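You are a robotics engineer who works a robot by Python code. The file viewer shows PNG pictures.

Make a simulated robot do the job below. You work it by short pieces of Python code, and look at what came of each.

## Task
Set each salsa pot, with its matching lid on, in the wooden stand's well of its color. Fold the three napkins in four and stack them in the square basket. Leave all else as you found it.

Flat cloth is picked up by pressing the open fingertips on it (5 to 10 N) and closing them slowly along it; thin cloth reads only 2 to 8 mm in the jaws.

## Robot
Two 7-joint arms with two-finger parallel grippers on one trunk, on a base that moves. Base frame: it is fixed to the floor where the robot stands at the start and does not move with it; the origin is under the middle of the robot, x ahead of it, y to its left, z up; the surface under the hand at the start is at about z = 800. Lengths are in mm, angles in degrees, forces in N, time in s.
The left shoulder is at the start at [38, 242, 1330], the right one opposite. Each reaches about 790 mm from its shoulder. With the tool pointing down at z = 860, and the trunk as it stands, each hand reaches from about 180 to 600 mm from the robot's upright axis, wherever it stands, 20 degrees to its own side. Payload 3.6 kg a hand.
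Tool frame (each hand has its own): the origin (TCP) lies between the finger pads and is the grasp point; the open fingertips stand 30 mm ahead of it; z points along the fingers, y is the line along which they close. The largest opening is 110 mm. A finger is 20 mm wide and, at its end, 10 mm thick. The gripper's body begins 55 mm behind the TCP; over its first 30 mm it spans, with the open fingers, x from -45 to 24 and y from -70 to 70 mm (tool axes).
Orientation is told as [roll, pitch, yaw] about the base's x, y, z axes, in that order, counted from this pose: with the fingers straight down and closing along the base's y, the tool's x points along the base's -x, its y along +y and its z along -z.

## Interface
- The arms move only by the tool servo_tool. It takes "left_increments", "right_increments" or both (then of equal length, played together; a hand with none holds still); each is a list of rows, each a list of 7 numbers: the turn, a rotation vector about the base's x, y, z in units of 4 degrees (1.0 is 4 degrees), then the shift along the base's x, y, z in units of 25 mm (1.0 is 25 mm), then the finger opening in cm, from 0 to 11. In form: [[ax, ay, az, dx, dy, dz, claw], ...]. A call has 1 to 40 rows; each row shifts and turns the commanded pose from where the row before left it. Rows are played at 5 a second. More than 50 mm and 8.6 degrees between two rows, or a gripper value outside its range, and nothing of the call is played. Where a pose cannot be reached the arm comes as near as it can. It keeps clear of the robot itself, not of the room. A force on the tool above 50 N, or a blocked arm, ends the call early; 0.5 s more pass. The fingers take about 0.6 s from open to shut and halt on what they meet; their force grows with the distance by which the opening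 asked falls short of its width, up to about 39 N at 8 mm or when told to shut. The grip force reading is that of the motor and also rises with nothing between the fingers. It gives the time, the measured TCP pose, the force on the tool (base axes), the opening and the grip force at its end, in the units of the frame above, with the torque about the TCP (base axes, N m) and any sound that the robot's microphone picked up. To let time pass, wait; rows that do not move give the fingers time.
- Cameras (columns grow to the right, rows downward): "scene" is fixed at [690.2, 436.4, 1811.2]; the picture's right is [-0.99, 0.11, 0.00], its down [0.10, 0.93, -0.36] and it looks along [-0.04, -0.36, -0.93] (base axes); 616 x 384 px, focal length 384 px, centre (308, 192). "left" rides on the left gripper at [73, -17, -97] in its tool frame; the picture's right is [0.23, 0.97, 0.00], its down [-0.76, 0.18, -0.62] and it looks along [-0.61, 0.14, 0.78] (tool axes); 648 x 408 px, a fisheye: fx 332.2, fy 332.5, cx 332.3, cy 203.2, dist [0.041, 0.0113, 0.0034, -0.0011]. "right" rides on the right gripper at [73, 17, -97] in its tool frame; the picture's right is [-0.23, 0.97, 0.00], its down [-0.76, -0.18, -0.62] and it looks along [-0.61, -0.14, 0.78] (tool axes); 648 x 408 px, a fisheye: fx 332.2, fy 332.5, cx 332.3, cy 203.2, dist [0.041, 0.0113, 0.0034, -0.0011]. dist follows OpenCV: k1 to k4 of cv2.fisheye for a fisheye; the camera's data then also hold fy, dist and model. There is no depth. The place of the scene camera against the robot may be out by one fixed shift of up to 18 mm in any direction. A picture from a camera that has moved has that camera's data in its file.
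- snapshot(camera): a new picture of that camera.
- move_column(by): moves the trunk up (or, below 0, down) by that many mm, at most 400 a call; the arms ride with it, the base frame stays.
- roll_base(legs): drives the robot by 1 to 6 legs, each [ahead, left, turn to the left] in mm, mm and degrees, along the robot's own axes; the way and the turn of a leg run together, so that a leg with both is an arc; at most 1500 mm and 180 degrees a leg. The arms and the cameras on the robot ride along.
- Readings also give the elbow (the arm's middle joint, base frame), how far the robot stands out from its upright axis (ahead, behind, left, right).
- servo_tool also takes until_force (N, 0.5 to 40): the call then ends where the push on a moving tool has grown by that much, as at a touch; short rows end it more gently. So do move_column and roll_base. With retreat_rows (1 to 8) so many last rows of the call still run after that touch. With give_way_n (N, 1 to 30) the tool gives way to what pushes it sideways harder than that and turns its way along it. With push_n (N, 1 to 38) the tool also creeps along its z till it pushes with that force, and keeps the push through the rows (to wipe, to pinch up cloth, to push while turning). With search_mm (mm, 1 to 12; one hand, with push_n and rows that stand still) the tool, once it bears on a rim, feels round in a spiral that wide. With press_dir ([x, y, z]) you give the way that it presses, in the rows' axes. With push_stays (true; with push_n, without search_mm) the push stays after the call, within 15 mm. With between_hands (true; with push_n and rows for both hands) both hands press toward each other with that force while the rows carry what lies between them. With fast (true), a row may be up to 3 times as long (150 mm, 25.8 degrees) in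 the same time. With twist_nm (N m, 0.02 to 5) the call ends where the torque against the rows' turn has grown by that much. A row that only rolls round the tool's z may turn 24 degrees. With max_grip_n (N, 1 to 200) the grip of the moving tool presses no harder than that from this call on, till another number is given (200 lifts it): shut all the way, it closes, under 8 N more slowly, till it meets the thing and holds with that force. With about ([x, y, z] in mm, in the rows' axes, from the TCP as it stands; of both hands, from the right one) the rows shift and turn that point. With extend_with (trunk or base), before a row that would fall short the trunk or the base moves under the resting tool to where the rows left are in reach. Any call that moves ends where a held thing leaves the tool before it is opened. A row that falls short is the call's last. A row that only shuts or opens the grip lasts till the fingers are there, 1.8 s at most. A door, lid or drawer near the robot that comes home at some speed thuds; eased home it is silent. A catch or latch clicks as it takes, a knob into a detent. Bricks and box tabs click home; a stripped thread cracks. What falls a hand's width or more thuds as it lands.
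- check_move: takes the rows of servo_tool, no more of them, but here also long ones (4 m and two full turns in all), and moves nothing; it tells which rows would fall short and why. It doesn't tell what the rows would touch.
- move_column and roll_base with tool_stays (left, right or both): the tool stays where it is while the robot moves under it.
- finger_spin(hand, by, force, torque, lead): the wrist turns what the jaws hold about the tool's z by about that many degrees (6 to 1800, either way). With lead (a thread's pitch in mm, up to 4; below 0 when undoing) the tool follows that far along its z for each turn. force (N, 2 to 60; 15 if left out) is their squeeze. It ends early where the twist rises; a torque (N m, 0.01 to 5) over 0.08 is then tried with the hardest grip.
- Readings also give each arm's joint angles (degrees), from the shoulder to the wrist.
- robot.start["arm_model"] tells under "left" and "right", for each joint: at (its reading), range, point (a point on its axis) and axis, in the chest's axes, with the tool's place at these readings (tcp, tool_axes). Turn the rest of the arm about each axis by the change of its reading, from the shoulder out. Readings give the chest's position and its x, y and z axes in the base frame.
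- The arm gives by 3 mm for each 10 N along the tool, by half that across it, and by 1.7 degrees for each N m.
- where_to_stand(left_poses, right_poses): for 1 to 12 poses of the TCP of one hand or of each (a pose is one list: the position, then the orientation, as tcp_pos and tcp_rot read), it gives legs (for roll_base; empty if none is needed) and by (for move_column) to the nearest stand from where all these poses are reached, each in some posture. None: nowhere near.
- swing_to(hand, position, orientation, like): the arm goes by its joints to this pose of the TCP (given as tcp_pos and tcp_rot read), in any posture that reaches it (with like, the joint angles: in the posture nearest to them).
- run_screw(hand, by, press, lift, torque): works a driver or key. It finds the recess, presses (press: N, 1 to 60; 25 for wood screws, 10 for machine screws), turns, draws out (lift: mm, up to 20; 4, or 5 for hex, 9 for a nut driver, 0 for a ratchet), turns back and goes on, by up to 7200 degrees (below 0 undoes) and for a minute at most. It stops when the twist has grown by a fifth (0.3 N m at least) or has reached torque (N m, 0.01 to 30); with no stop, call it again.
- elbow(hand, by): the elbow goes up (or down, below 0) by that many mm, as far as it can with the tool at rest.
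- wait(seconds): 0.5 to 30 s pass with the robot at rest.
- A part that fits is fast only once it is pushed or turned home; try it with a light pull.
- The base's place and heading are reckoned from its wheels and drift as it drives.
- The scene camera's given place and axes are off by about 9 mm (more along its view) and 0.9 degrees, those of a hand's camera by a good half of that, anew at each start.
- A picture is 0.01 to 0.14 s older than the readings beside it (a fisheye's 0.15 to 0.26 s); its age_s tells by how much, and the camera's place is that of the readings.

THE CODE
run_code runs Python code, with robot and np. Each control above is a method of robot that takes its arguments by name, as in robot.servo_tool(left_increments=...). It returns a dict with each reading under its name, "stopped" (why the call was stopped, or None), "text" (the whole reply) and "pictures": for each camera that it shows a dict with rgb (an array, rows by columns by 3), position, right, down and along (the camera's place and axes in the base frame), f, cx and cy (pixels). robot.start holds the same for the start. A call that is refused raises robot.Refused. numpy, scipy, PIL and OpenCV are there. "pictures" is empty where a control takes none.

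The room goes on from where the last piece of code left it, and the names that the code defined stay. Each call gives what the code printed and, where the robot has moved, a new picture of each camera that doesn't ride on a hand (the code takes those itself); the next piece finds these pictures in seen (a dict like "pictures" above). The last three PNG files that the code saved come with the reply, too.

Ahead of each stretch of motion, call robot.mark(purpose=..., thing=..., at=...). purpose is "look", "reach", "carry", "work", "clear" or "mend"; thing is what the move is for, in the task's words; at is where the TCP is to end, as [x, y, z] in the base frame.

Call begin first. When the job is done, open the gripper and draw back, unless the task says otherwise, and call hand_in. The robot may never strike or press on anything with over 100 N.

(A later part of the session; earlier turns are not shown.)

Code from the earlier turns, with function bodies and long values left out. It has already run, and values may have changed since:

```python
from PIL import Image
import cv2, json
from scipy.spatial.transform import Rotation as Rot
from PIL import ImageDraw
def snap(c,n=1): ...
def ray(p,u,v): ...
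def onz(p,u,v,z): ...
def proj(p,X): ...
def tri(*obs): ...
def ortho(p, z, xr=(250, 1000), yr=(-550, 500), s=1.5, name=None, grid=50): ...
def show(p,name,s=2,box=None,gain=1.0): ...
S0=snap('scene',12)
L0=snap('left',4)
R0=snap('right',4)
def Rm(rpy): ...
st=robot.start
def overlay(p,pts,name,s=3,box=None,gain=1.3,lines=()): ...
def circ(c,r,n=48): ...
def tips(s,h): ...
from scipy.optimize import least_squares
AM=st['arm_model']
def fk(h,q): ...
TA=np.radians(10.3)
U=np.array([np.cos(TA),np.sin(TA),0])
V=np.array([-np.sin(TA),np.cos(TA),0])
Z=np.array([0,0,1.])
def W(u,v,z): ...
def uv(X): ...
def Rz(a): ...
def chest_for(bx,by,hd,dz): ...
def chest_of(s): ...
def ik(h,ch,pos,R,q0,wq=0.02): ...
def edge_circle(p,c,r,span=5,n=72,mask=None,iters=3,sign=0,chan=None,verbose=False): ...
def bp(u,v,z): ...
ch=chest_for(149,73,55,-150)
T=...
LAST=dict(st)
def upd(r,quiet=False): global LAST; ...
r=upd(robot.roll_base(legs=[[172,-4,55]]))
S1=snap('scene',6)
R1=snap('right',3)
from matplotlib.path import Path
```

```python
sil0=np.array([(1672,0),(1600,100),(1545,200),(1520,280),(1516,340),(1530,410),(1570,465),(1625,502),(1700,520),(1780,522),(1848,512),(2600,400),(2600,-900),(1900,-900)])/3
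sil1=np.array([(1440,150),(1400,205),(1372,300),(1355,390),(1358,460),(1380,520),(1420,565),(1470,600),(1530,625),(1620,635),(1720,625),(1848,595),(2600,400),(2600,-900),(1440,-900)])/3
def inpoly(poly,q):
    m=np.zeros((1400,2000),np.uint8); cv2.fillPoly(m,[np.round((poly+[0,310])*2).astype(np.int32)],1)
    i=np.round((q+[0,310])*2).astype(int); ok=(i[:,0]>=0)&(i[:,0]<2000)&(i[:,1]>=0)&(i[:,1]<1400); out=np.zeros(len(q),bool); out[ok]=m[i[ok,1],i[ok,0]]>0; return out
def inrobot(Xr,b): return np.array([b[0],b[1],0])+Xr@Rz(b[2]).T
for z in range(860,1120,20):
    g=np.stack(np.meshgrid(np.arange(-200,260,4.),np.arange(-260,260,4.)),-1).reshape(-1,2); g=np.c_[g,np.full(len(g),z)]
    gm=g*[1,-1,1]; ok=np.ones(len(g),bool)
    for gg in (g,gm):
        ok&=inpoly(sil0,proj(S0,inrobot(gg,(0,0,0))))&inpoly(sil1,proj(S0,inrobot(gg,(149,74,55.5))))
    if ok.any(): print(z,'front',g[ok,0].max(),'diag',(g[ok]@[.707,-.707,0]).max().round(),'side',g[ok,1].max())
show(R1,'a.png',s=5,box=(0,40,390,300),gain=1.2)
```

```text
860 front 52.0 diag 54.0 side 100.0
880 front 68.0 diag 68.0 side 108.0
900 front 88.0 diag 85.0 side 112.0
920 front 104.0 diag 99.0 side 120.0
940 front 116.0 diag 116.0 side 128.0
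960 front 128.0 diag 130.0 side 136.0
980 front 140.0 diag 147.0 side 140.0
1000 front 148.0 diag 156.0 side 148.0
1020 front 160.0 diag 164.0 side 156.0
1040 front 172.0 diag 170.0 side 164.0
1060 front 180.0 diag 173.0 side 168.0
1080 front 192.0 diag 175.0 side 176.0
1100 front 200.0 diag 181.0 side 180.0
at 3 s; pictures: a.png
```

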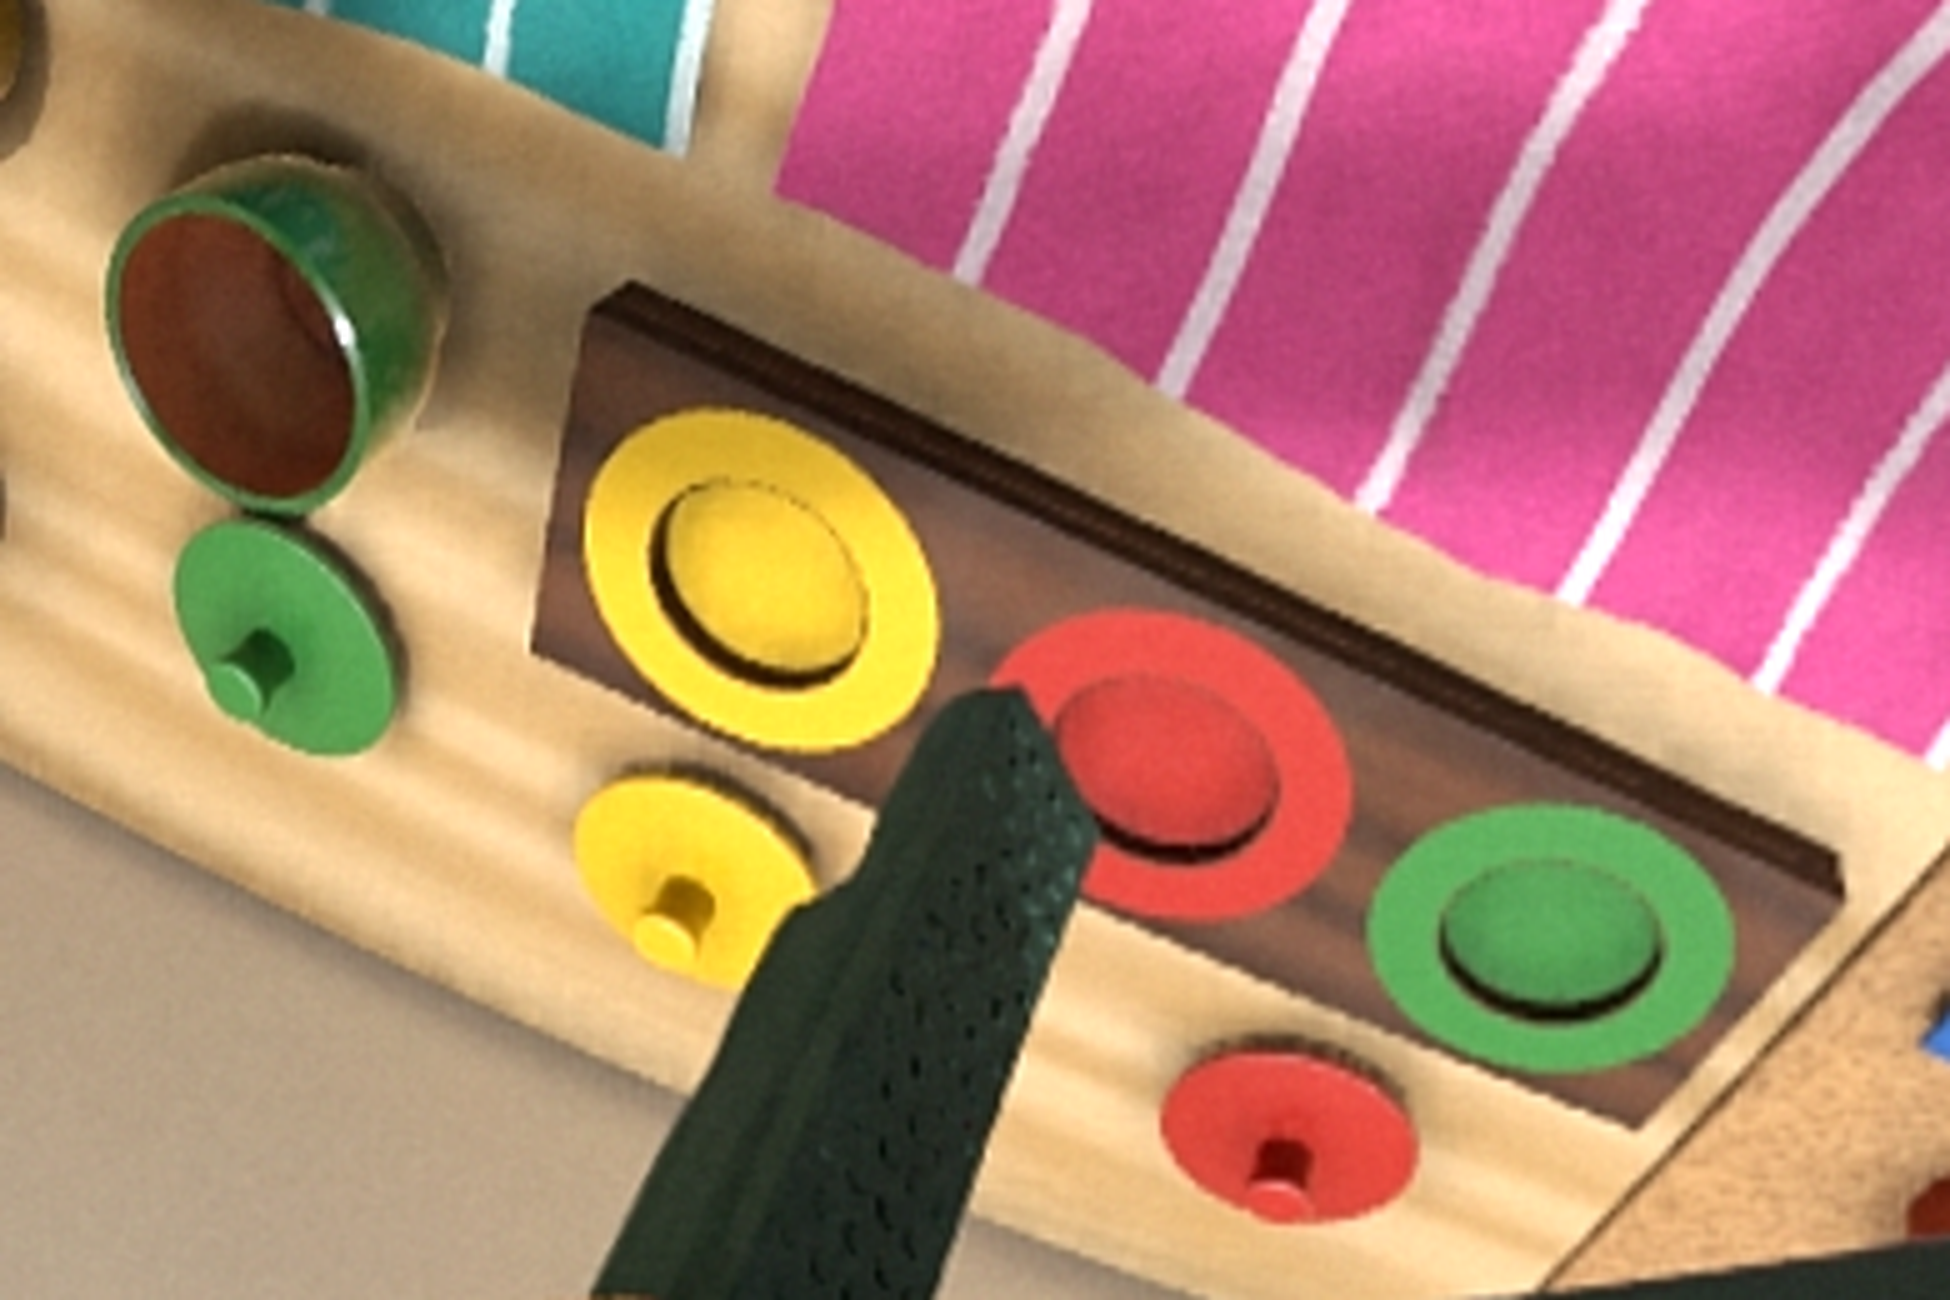

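```python
VIEWS={}
def keep(name,c,n=3):
    p=snap(c,n); p['state']=dict(LAST); VIEWS[name]=p; return p
R1['state']=dict(LAST); VIEWS['R1']=R1; R0['state']=dict(st); VIEWS['R0']=R0; L0['state']=dict(st); VIEWS['L0']=L0; S1['state']=dict(LAST); S0['state']=dict(st)
tgt=W(700,-212,1095); Rt=Rm([0,0,35])
q,e,el=ik('right',chest_of(LAST),tgt,Rt,[40,95,-65,110,100,-65,50]); print(q,e,uv(el))
robot.mark(purpose='reach',thing='yellow salsa pot',at=[float(a) for a in W(700,-212,945)])
r=upd(robot.swing_to(hand='right',position=tgt.tolist(),orientation=[0,0,35],like=q.tolist()))
R2=keep('R2','right'); S2=keep('S2','scene')
r=upd(robot.move_column(by=-150)); print(r['chest position'],r['chest axes'])
R3=keep('R3','right'); S3=keep('S3','scene')
show(R2,'a.png'); show(R3,'b.png'); show(S3,'c.png',s=2.5,gain=1.3)
```

```text
[ 45.5 120.4 -73.1 117.  118.5 -67.7  36.2] 0.005275773816344843 [ 498.7 -356.4 1434.8]
t 8.1 stopped: None
  left uvz [   8.6  602.  1046.4] rot [0.4, -0.1, 55.5] F [-0.1, 0.1, -0.1] op 110.1 gf 0.1 q [23, 102, -48, 116, 108, -71, 39] el [-201.  464. 1381.]
  right uvz [ 700.2 -211.3 1095.2] rot [-0.2, -0.1, 35.1] F [-0.1, 0.1, 0.2] op 110.1 gf 0.0 q [41, 121, -71, 117, 119, -65, 35] el [ 502. -351. 1444.]
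t 10.6 stopped: None
  left uvz [  8.8 601.3 897.6] rot [0.4, -0.2, 55.5] F [-0.1, 0.1, 0.0] op 110.1 gf 0.0 q [11, 116, -44, 122, 107, -49, 32] el [-153.  485. 1298.]
  right uvz [ 699.7 -211.8  945.3] rot [0.1, 0.2, 35.0] F [0.1, 0.0, 0.0] op 110.1 gf 0.1 q [30, 130, -70, 120, 125, -46, 19] el [ 525. -292. 1352.]
[180.2, 119.3, 1181.6] [[0.5617, 0.8133, -0.152], [-0.8229, 0.5683, 0.0], [0.0864, 0.125, 0.9884]]
at 11 s; pictures: scene, a.png, b.png, c.png
```

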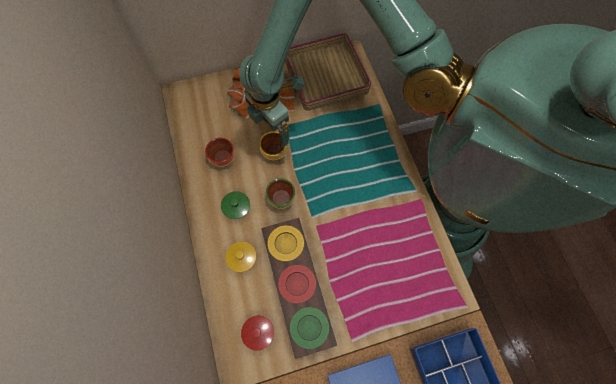

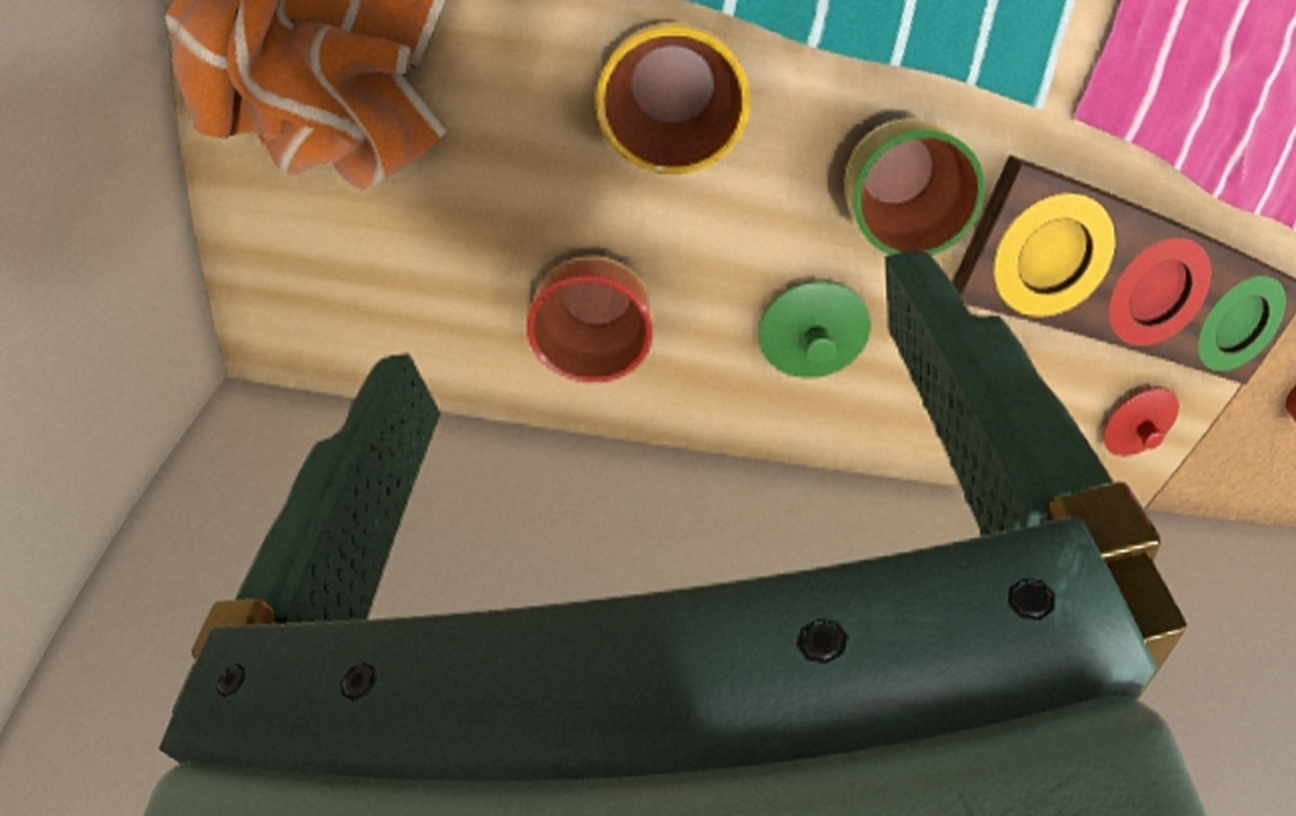

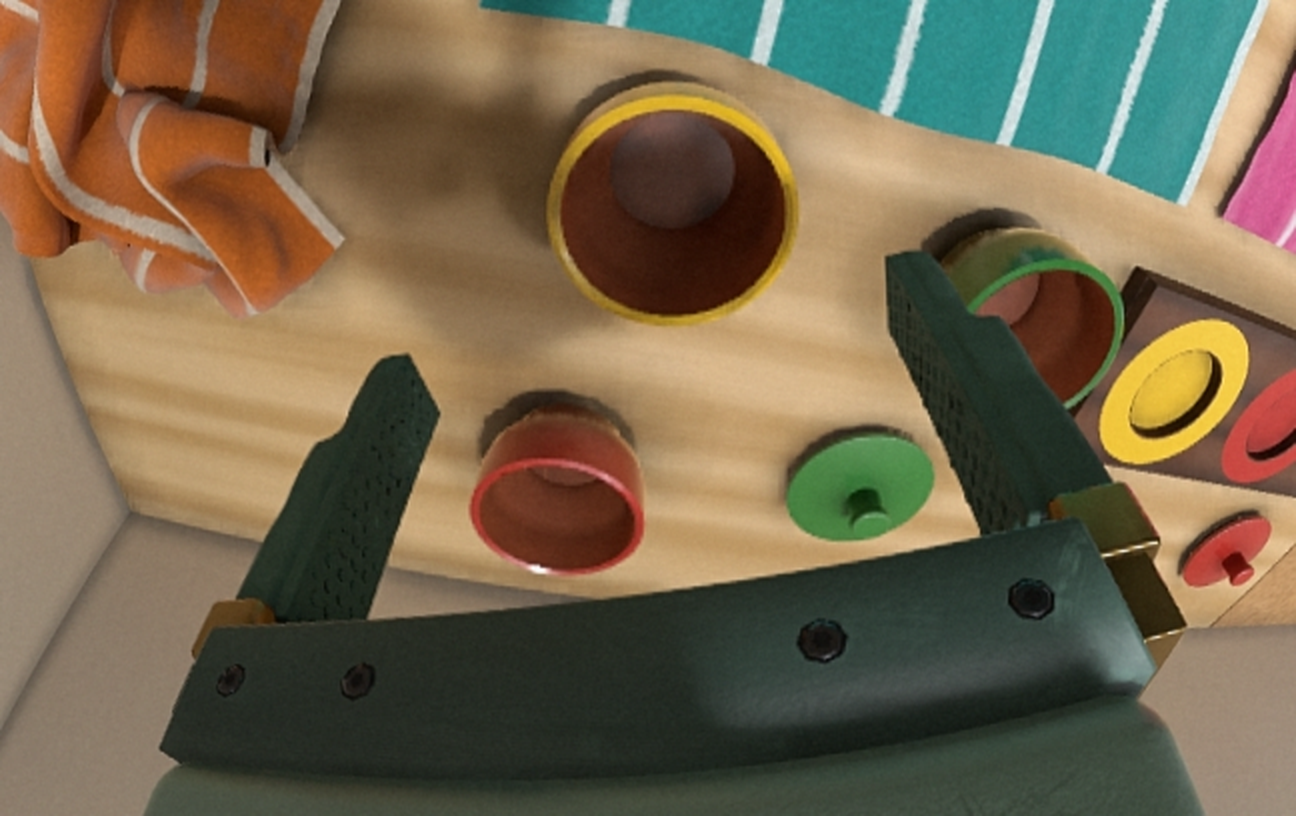

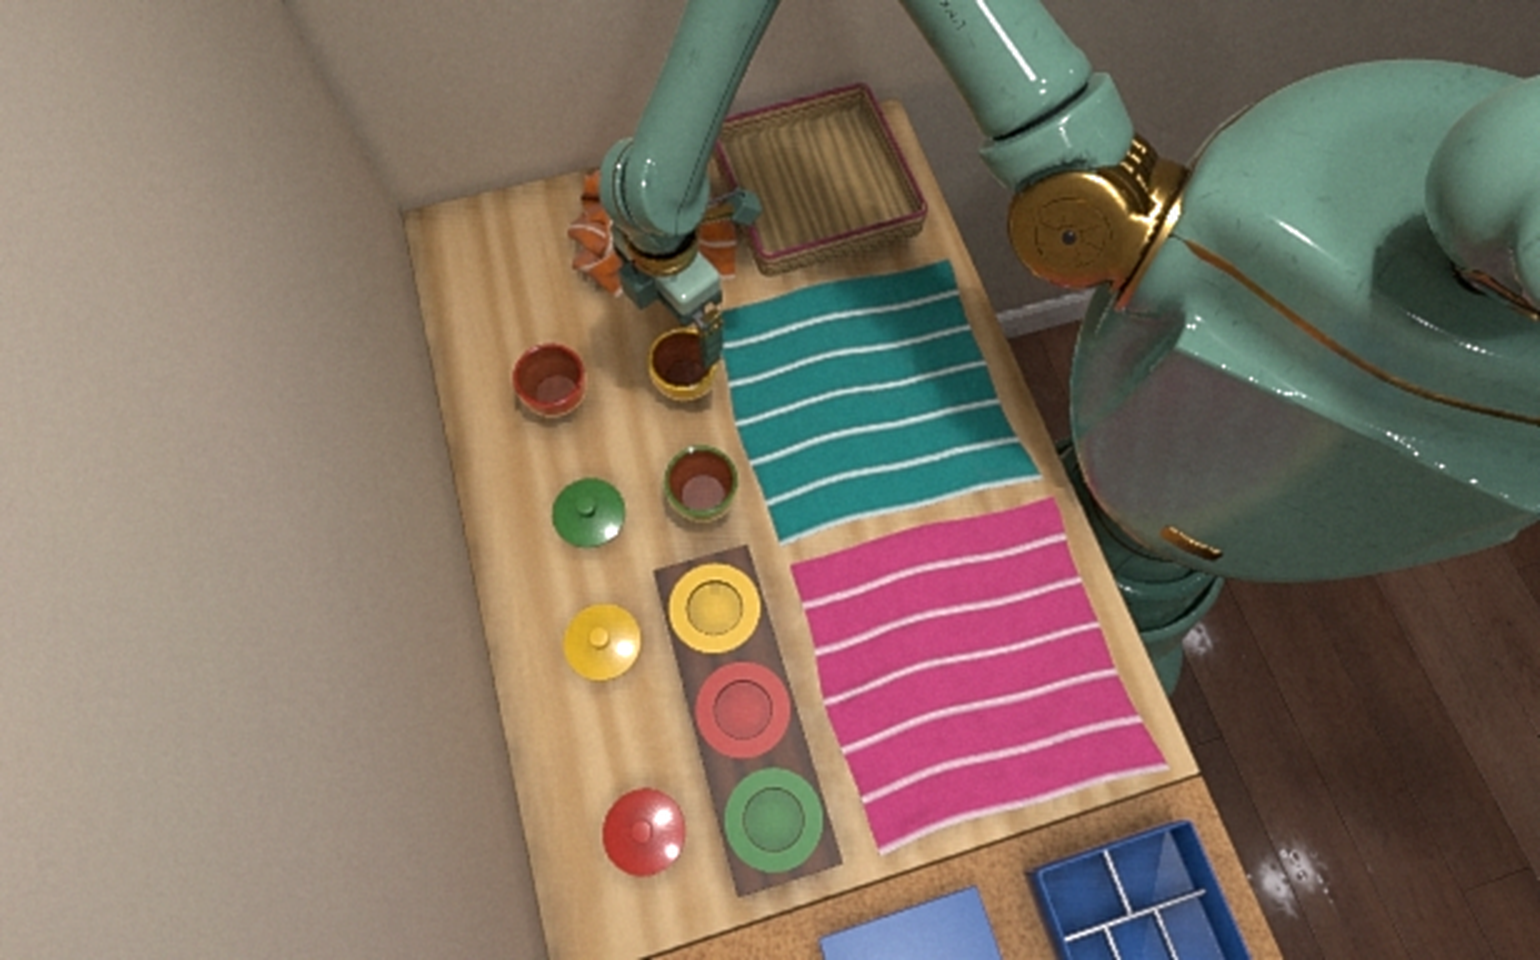

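```python
def tool_of(s,h): return np.array(s[h+'_tcp_pos']),Rm(s[h+'_tcp_rot'])
def fingerlines(s,h):
    t,R=tool_of(s,h); o=s[h+'_opening']/2; L=[]
    for sg in(1,-1):
        L.append([t+R@np.array([a,sg*(o+b),30]) for a,b in [(-10,0),(10,0),(10,10),(-10,10),(-10,0)]])
        for a in(-10,10): L.append([t+R@np.array([a,sg*o,z]) for z in np.linspace(30,-40,8)])
    return L
a=overlay(R3,[],'a.png',s=7,box=(120,160,240,320),gain=2.2,lines=fingerlines(R3['state'],'right'))
b=overlay(R3,[],'b.png',s=7,box=(430,115,550,275),gain=2.2,lines=fingerlines(R3['state'],'right'))
I=Image.new('RGB',(a.width*2,a.height)); I.paste(a,(0,0)); I.paste(b,(a.width,0)); I.save('a.png')
a=overlay(L0,[],'b.png',s=7,box=(100,90,220,250),gain=2.2,lines=fingerlines(st,'left'))
b=overlay(L0,[],'b.png',s=7,box=(415,140,535,300),gain=2.2,lines=fingerlines(st,'left'))
I=Image.new('RGB',(a.width*2,a.height)); I.paste(a,(0,0)); I.paste(b,(a.width,0)); I.save('b.png')
for n in('R0','R1','R2','R3','L0'):
    p=VIEWS[n]; t,R=tool_of(p['state'],'right' if n[0]=='R' else 'left'); print(n,R.T@(p['position']-t),np.round([R.T@p[k] for k in('right','down','along')],4).tolist())
print('ypot',tri((R2,673/2-.25,100/2-.25),(R3,672/2-.25,210/2-.25),(S0,190+584/7-.5,110+236/7-.5)))
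print('rpot',tri((R2,590/2-.25,328/2-.25),(R3,557/2-.25,516/2-.25),(S0,190+207/7-.5,110+279/7-.5)))
print('gknob',tri((R2,821/2-.25,350/2-.25),(R3,870/2-.25,523/2-.25),(R1,238/5-.4,40+690/5-.4)))
print('ywell',tri((R2,1055/2-.25,255/2-.25),(R3,1175/2-.25,393/2-.25),(R1,760/5-.4,40+583/5-.4)))
```

```text
R0 [ 73.4  18.1 -97.6] [[-0.2273, 0.9738, 0.0009], [-0.7619, -0.1771, -0.623], [-0.6065, -0.1423, 0.7822]]
R1 [ 72.3  17.7 -97.6] [[-0.2278, 0.9737, 0.0001], [-0.762, -0.1781, -0.6225], [-0.6061, -0.1419, 0.7826]]
R2 [ 72.8  17.9 -97.4] [[-0.2265, 0.974, 0.0011], [-0.7622, -0.1765, -0.6228], [-0.6065, -0.142, 0.7825]]
R3 [ 72.9  18.  -97.6] [[-0.2268, 0.9739, 0.0001], [-0.7615, -0.1773, -0.6234], [-0.6072, -0.1415, 0.7819]]
L0 [ 72.8 -17.4 -97.4] [[0.2279, 0.9737, 0.0005], [-0.761, 0.1784, -0.6238], [-0.6075, 0.1418, 0.7815]]
ypot (array([725.8, -82.1, 862.5]), [3.3, 3.9, 6.9])
rpot (array([875.2, -77.5, 853. ]), [6.1, 5.7, 11.7])
gknob (array([848.6,  80.5, 823.7]), [3.3, 0.6, 3.4])
ywell (array([716.8, 202.4, 812.1]), [2.5, 1.0, 1.6])
at 11 s; pictures: a.png, b.png
```

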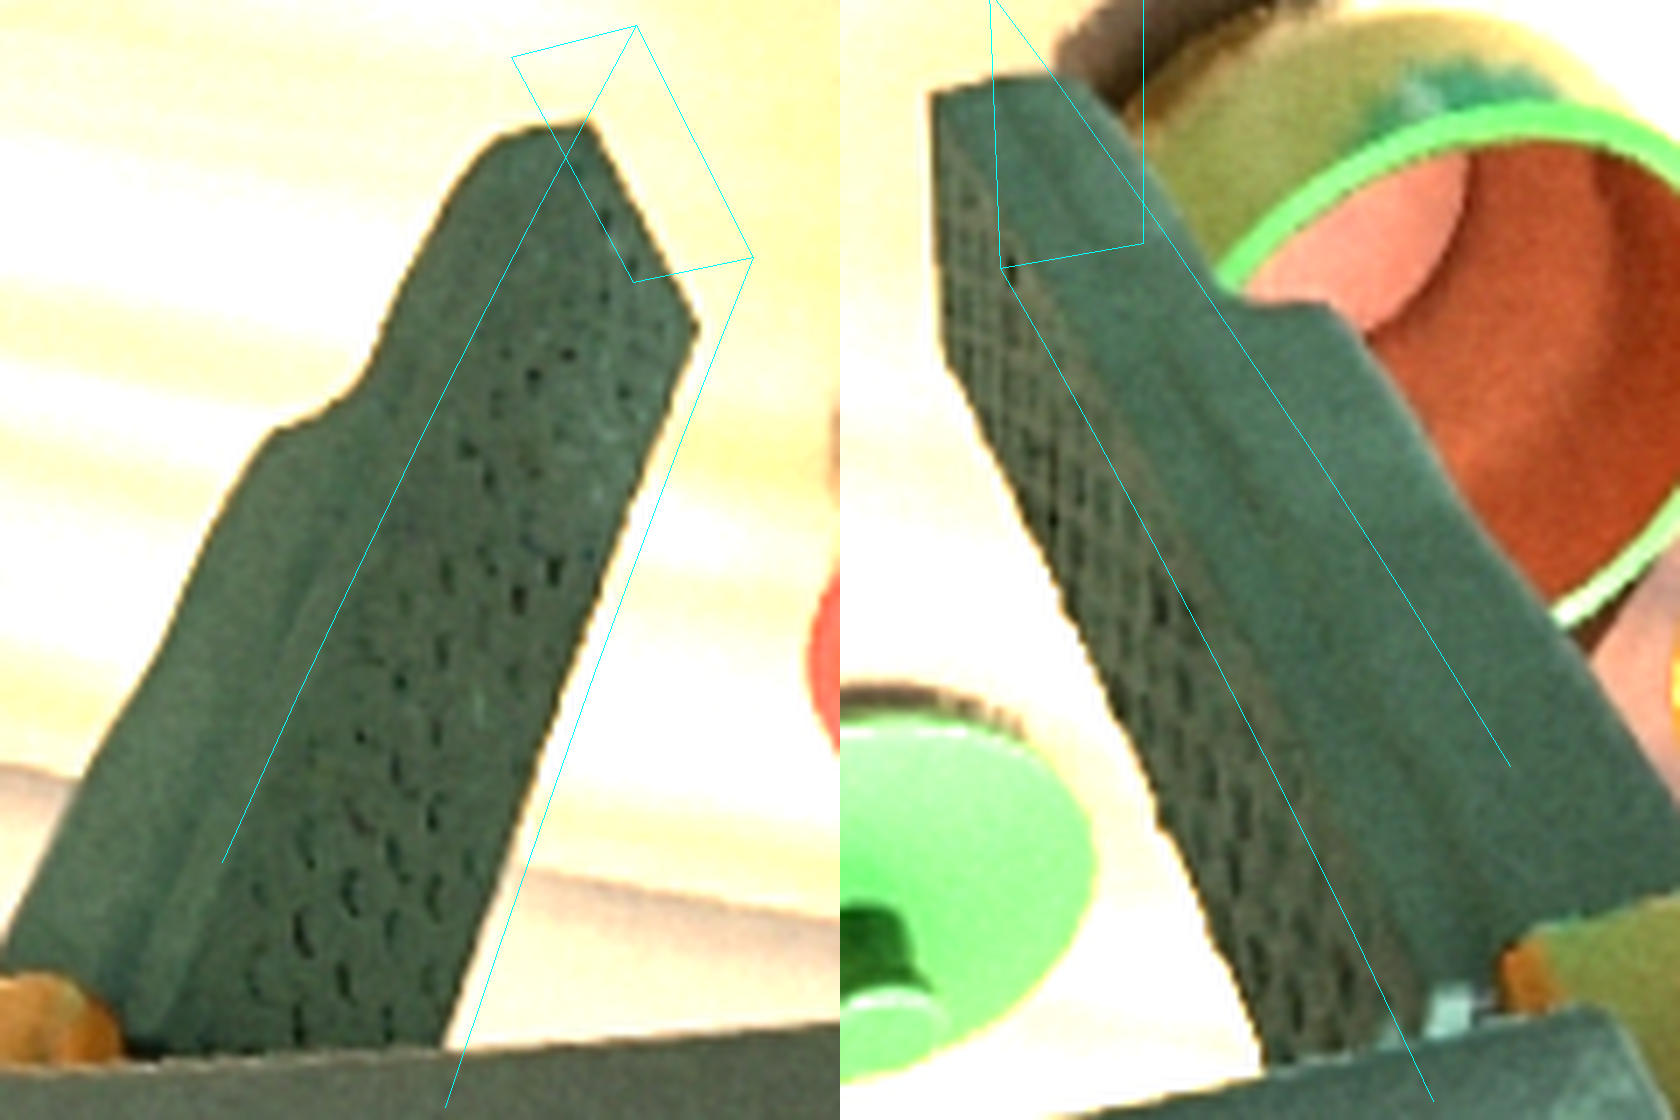

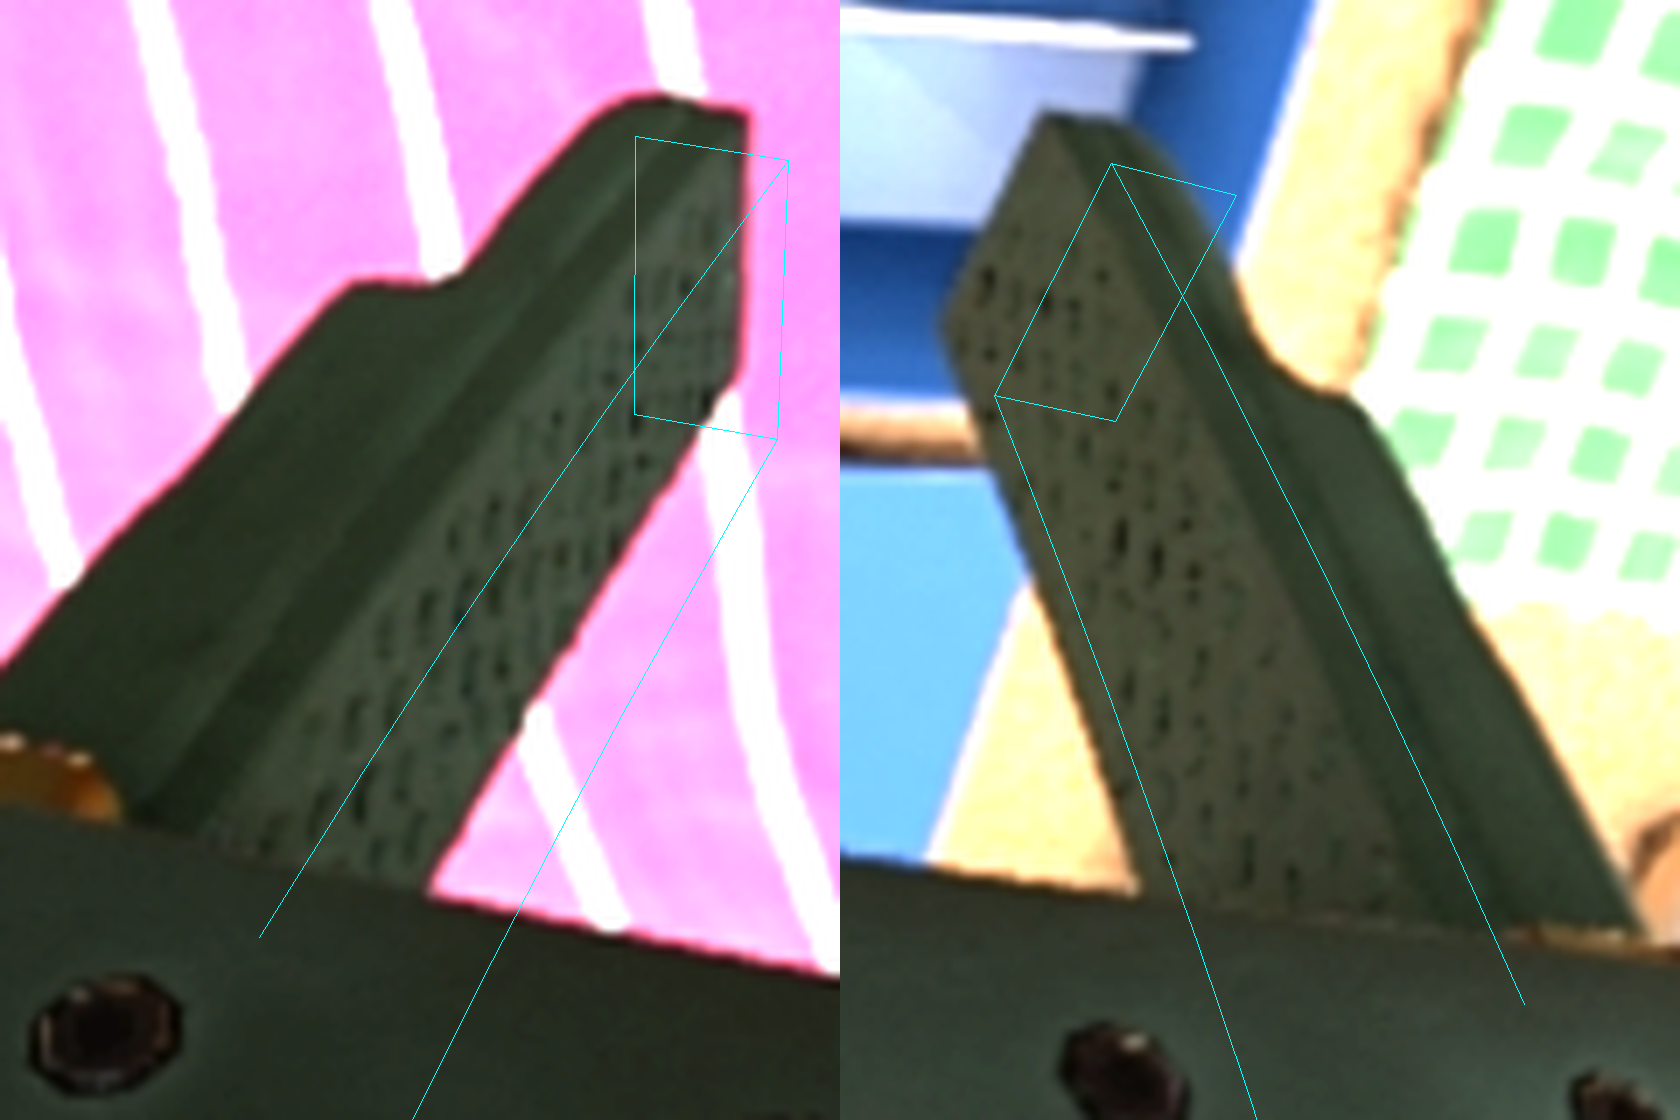

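```python
def px(u,v,s,x0=0,y0=0): return (x0+u/s-.5,y0+v/s-.5)
def sb(u,v): return px(u,v,7,190,110)
def r1(u,v): return px(u,v,5,0,40)
def h2(u,v): return px(u,v,2)
def s3(u,v): return px(u,v,3)
VIEWS['S0']=S0
PT={'stA':{'S0':sb(763,756),'R1':r1(590,308),'R2':h2(1021,160),'R0':px(258,484,8,530,170)},
'stB':{'S0':sb(500,828),'R1':r1(531,652)},'stC':{'S0':sb(1029,1648),'R1':r1(1844,897)},'stD':{'S0':sb(737,1742),'R1':r1(1638,1130),'R2':h2(1246,383)},
'tFL':{'S0':sb(858,760),'R1':r1(686,157),'R2':h2(1043,108),'R3':h2(1186,207),'R0':h2(1125,410)},
'pFR':{'S0':sb(884,814),'R1':r1(775,192),'R2':h2(1075,119),'R3':h2(1223,217),'R0':h2(1154,397)},
'tFR':{'S0':sb(658,110),'R3':h2(481,8),'R0':h2(748,531)},'pFL':{'S0':s3(1058,1024),'R1':h2(775,387)},
'oC':{'S0':px(316,940,10,215,25),'R2':h2(446,133),'R3':h2(344,241)},'tabFR':{'S0':s3(484,256),'R2':h2(225,377),'R3':h2(131,510)},
'tNR':{'S0':s3(1141,313),'R0':h2(566,165)},'pNR':{'S0':s3(1266,597),'L0':h2(45,100)},'pNL':{'S0':s3(1402,921),'L0':h2(484,43)},'tNL':{'S0':s3(1250,573),'L0':h2(26,109)},
'gknob':{'R1':r1(238,690),'R2':h2(821,350),'R3':h2(870,523),'S0':sb(308,645)},'yknob':{'R1':r1(665,942),'S0':sb(348,1014),'R0':px(428,922,8,530,170)},
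'rknob':{'R1':r1(1278,1203),'S0':sb(465,1558),'R2':h2(1152,439),'R3':h2(1241,574)}}
FING={'right':[(-1,10,(203.8,176.6)),(-1,-10,(219.5,206.4)),(1,10,(442.4,127.8)),(1,-10,(444.2,165.5))],'left':[(-1,10,(206.8,105.1)),(-1,-10,(205.4,143.8)),(1,10,(443.5,154.8)),(1,-10,(428.5,185.9))]}
CAMT={}
for h,ns in(('right',('R0','R1','R2','R3')),('left',('L0',))):
    a=[];b=[]
    for n in ns:
        p=VIEWS[n]; t,R=tool_of(p['state'],h); a.append(R.T@(p['position']-t)); b.append(R.T@np.stack([p['right'],p['down'],p['along']],1))
    CAMT[h]=(np.mean(a,0),Rot.from_matrix(np.array(b)).mean().as_matrix())
def mk(p,o,M): return {**p,'position':o,'right':M[:,0],'down':M[:,1],'along':M[:,2]}
def rv(a): return Rot.from_rotvec(np.radians(a)).as_matrix()
CAL={'right':np.zeros(6),'left':np.zeros(6),'scene':np.zeros(6)}
def camtool(h,cal=None):
    c=(cal or CAL)[h]; return mk(R0,CAMT[h][0]+c[:3],rv(c[3:])@CAMT[h][1])
def fixcam(p,cal=None,e=np.zeros(6)):
    cal=cal or CAL
    if p.get('model')!='fisheye':
        c=cal['scene']; M=np.stack([S0['right'],S0['down'],S0['along']],1); return mk(p,S0['position']+c[:3],rv(c[3:])@M)
    h=p['hand']; t,R=tool_of(p['state'],h); t=t+e[:3]; R=rv(e[3:])@R; c=cal[h]
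    return mk(p,t+R@(CAMT[h][0]+c[:3]),R@rv(c[3:])@CAMT[h][1])
for n,p in VIEWS.items(): p['hand']={'R':'right','L':'left','S':'scene'}[n[0]]
def keep(name,c,n=3):
    p=snap(c,n); p['state']=dict(LAST); p['hand']=c; VIEWS[name]=p; return p
CIRC={}; CE={}
def BA(hv,verbose=True):
    global CAL,VE,PX
    pn=list(PT); cn=list(CIRC)
    X0=[tri(*[(fixcam(VIEWS[v]),*q) for v,q in PT[k].items()])[0] for k in pn]
    x0=np.r_[CAL['right'],CAL['left'],CAL['scene'],np.zeros(6*len(hv)),9.5,np.ravel(X0),np.ravel([CIRC[k] for k in cn])]
    def un(x):
        cal={'right':x[:6],'left':x[6:12],'scene':x[12:18]}; i=18; ve={v:x[i+6*j:i+6*j+6] for j,v in enumerate(hv)}; i+=6*len(hv)
        w=x[i]; i+=1; P_={k:x[i+3*j:i+3*j+3] for j,k in enumerate(pn)}; i+=3*len(pn); C_={k:x[i+4*j:i+4*j+4] for j,k in enumerate(cn)}
        return cal,ve,w,P_,C_
    def f(x):
        cal,ve,w,P_,C_=un(x); cams={v:fixcam(VIEWS[v],cal,ve[v]) for v in hv}; cams['S0']=fixcam(S0,cal); r=[]
        for h in('right','left'):
            r+=list(cal[h][:3]/4)+list(cal[h][3:]/.4); ct=camtool(h,cal)
            for sg,xx,q in FING[h]: r+=list((proj(ct,[np.sign(xx)*w,sg*55.05,30])-q)/.7)
        r+=list(cal['scene'][:3]/12)+list(cal['scene'][3:]/.7)+[(w-10)/.7]
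        for v in hv: r+=list(ve[v]/([4,4,2,.25,.25,.5] if v[1:]=='0' else [2,2,2,.25,.25,.25]))
        for k in pn:
            for v,q in PT[k].items(): r+=list((proj(cams[v],P_[k])-q)/.7)
        for (k,v),Q in CE.items():
            c=C_[k]; p=cams[v]; D=Q@np.stack([p['right'],p['down'],p['along']]); t=(c[2]-p['position'][2])/D[:,2]; X=p['position']+D*t[:,None]
            r+=list((np.hypot(*(X[:,:2]-c[:2]).T)-c[3])/(t/350)/1.2)
        return np.array(r)
    s=least_squares(f,x0,loss='soft_l1',x_scale='jac'); cal,ve,w,P_,C_=un(s.x); CAL=cal; VE=ve; PX=P_
    for k in cn: CIRC[k]=C_[k].copy()
    if verbose:
        print('cost',round(s.cost,1),len(s.fun),'w',w); 
        for k in cal: print(k,np.round(cal[k],2).tolist())
        for k in ve: print(k,np.round(ve[k],2).tolist())
        for k in pn: print(k,uv(P_[k]))
        for k in cn: print(k,uv(C_[k][:3]),round(C_[k][3],1))
HV=['R0','L0','R1','R2','R3']
BA(HV)
def cam(n): return fixcam(VIEWS[n],e=VE.get(n,np.zeros(6)))
print('ypot',tri((cam('R2'),673/2-.25,100/2-.25),(cam('R3'),672/2-.25,210/2-.25),(cam('S0'),*sb(584,236))))
print('rpot',tri((cam('R2'),590/2-.25,328/2-.25),(cam('R3'),557/2-.25,516/2-.25),(cam('S0'),*sb(207,279))))
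```

```text
cost 16.4 167 w 9.573334655201439
right [5.05, 4.89, 3.35, 0.0, -0.4, -0.16]
left [-1.06, 4.06, -4.69, -0.03, -0.0, 0.07]
scene [-10.18, 10.88, -12.97, 0.05, 0.24, 0.58]
R0 [-1.51, 2.69, 0.84, 0.09, -0.02, -0.1]
L0 [-1.62, -2.14, 0.25, -0.06, 0.02, -0.17]
R1 [-0.1, -0.17, -0.33, 0.08, 0.1, -0.44]
R2 [1.31, -0.51, 0.27, -0.01, -0.09, 0.05]
R3 [-0.04, 0.35, -0.78, -0.03, -0.09, 0.08]
stA [684.1  14.8 811.8]
stB [788.6  16.2 811.8]
stC [681.8 347.1 807.4]
stD [785.3 348.3 809.5]
tFL [648.1  22.3 796.9]
pFR [645.1  46.2 798.7]
tFR [ 650.6 -282.8  792.5]
pFL [641.9 348.7 796.3]
oC [ 752.4 -335.5  792.5]
tabFR [ 985.8 -534.5  788.3]
tNR [ 345.5 -276.   794.2]
pNR [342.7  52.9 804.4]
pNL [343.  351.5 806.6]
tNL [346.3  25.4 798.6]
gknob [842.3 -70.8 822.8]
yknob [857.8  73.7 823.8]
rknob [859.7 267.3 821.1]
ypot (array([723. , -76.8, 841.9]), [0.7, 1.0, 0.7])
rpot (array([873.1, -70.7, 841.9]), [0.9, 0.8, 1.7])
at 11 s; pictures: none, as the robot has not moved
```

```python
def camray(p,X):
    D=X-p['position']; D=D/np.linalg.norm(D,axis=1)[:,None]; return D@np.stack([p['right'],p['down'],p['along']],1)
INIT={'ypot':(W(697.6,-204.9,842),35),'rpot':(W(846.4,-225.7,842),35),'gpot':(W(714,-56,842),35),
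 'ywell':(W(736,71,811),48),'rwell':(W(735,181,810),48),'gwell':(W(734,292,809),48),'glid':(W(842.3,-70.8,801),40),'ylid':(W(857.8,73.7,801),40),'rlid':(W(859.7,267.3,801),40)}
USE={'ypot':['S0','R2','R3'],'rpot':['R2','R3'],'gpot':['S0','R1','R2'],'ywell':['S0','R1','R2','R3'],'rwell':['S0','R1','R2'],'gwell':['S0','R1','R2'],'glid':['S0','R1','R2','R3'],'ylid':['S0','R1'],'rlid':['S0','R1','R2','R3']}
CH={'ypot':(.5,1,-.8),'gpot':(-1,1.6,0),'rpot':None}
tiles=[]
for k,(c,r) in INIT.items():
    CIRC[k]=np.r_[c,r]
    for v in USE[k]:
        p=cam(v); cc,rr,e,pts=edge_circle(p,c,r,span=4,n=36,chan=CH.get(k)); d=abs(np.hypot(*(pts[:,:2]-cc[:2]).T)-rr); pts=pts[d<1.0]
        print(k,v,uv(cc),round(rr,1),round(e,2),len(pts)); CE[(k,v)]=camray(p,pts)
        im=Image.fromarray(ortho(p,c[2],xr=(c[0]-60,c[0]+60),yr=(c[1]-60,c[1]+60),s=2)); dd=ImageDraw.Draw(im)
        for X in pts: a,b=(c[1]+60-X[1])*2,(c[0]+60-X[0])*2; dd.ellipse([a-1,b-1,a+1,b+1],fill=(0,255,255))
        dd.text((2,2),k+v); tiles.append(im)
def sheet(tiles,name,n=7):
    w,h=tiles[0].size; I=Image.new('RGB',(w*min(n,len(tiles)),h*((len(tiles)+n-1)//n)))
    for i,t in enumerate(tiles): I.paste(t,(w*(i%n),h*(i//n)))
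    I.save(name)
sheet(tiles,'a.png')
```

```text
ypot S0 [ 698.6 -205.9  842. ] 34.0 0.14 36
ypot R2 [ 699.6 -204.1  842. ] 35.3 0.1 36
ypot R3 [ 699.7 -204.   842. ] 35.7 0.09 36
rpot R2 [ 847.8 -227.5  842. ] 37.6 1.06 18
rpot R3 [ 848.4 -227.5  842. ] 37.5 0.52 24
gpot S0 [715.3 -58.9 842. ] 34.1 0.26 36
gpot R1 [718.6 -60.  842. ] 35.4 0.12 36
gpot R2 [716.6 -56.5 842. ] 35.2 0.13 36
ywell S0 [736.2  72.1 811. ] 47.9 0.12 36
ywell R1 [737.1  72.1 811. ] 47.6 0.13 36
ywell R2 [737.   73.9 811. ] 47.7 0.11 36
ywell R3 [737.2  75.3 811. ] 47.9 0.11 36
rwell S0 [735.3 181.2 810. ] 47.8 0.11 36
rwell R1 [736.2 181.5 810. ] 47.7 0.12 31
rwell R2 [736.5 184.3 810. ] 47.8 0.12 36
gwell S0 [734.2 290.7 809. ] 47.8 0.1 36
gwell R1 [735.6 291.4 809. ] 47.7 0.12 34
gwell R2 [736.  295.2 809. ] 47.9 0.11 36
glid S0 [842.4 -71.4 801. ] 40.4 0.26 31
glid R1 [842.5 -71.4 801. ] 40.5 0.31 30
glid R2 [841.6 -71.2 801. ] 40.4 0.3 24
glid R3 [842.3 -70.5 801. ] 40.3 0.14 33
ylid S0 [858.4  72.6 801. ] 39.8 0.2 36
ylid R1 [857.8  73.6 801. ] 40.1 0.47 28
rlid S0 [858.8 266.9 801. ] 40.5 0.3 30
rlid R1 [856.6 266.2 801. ] 40.0 0.36 31
rlid R2 [858.8 266.2 801. ] 40.3 0.36 29
rlid R3 [859.3 267.  801. ] 40.9 0.79 23
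at 11 s; pictures: a.png
```

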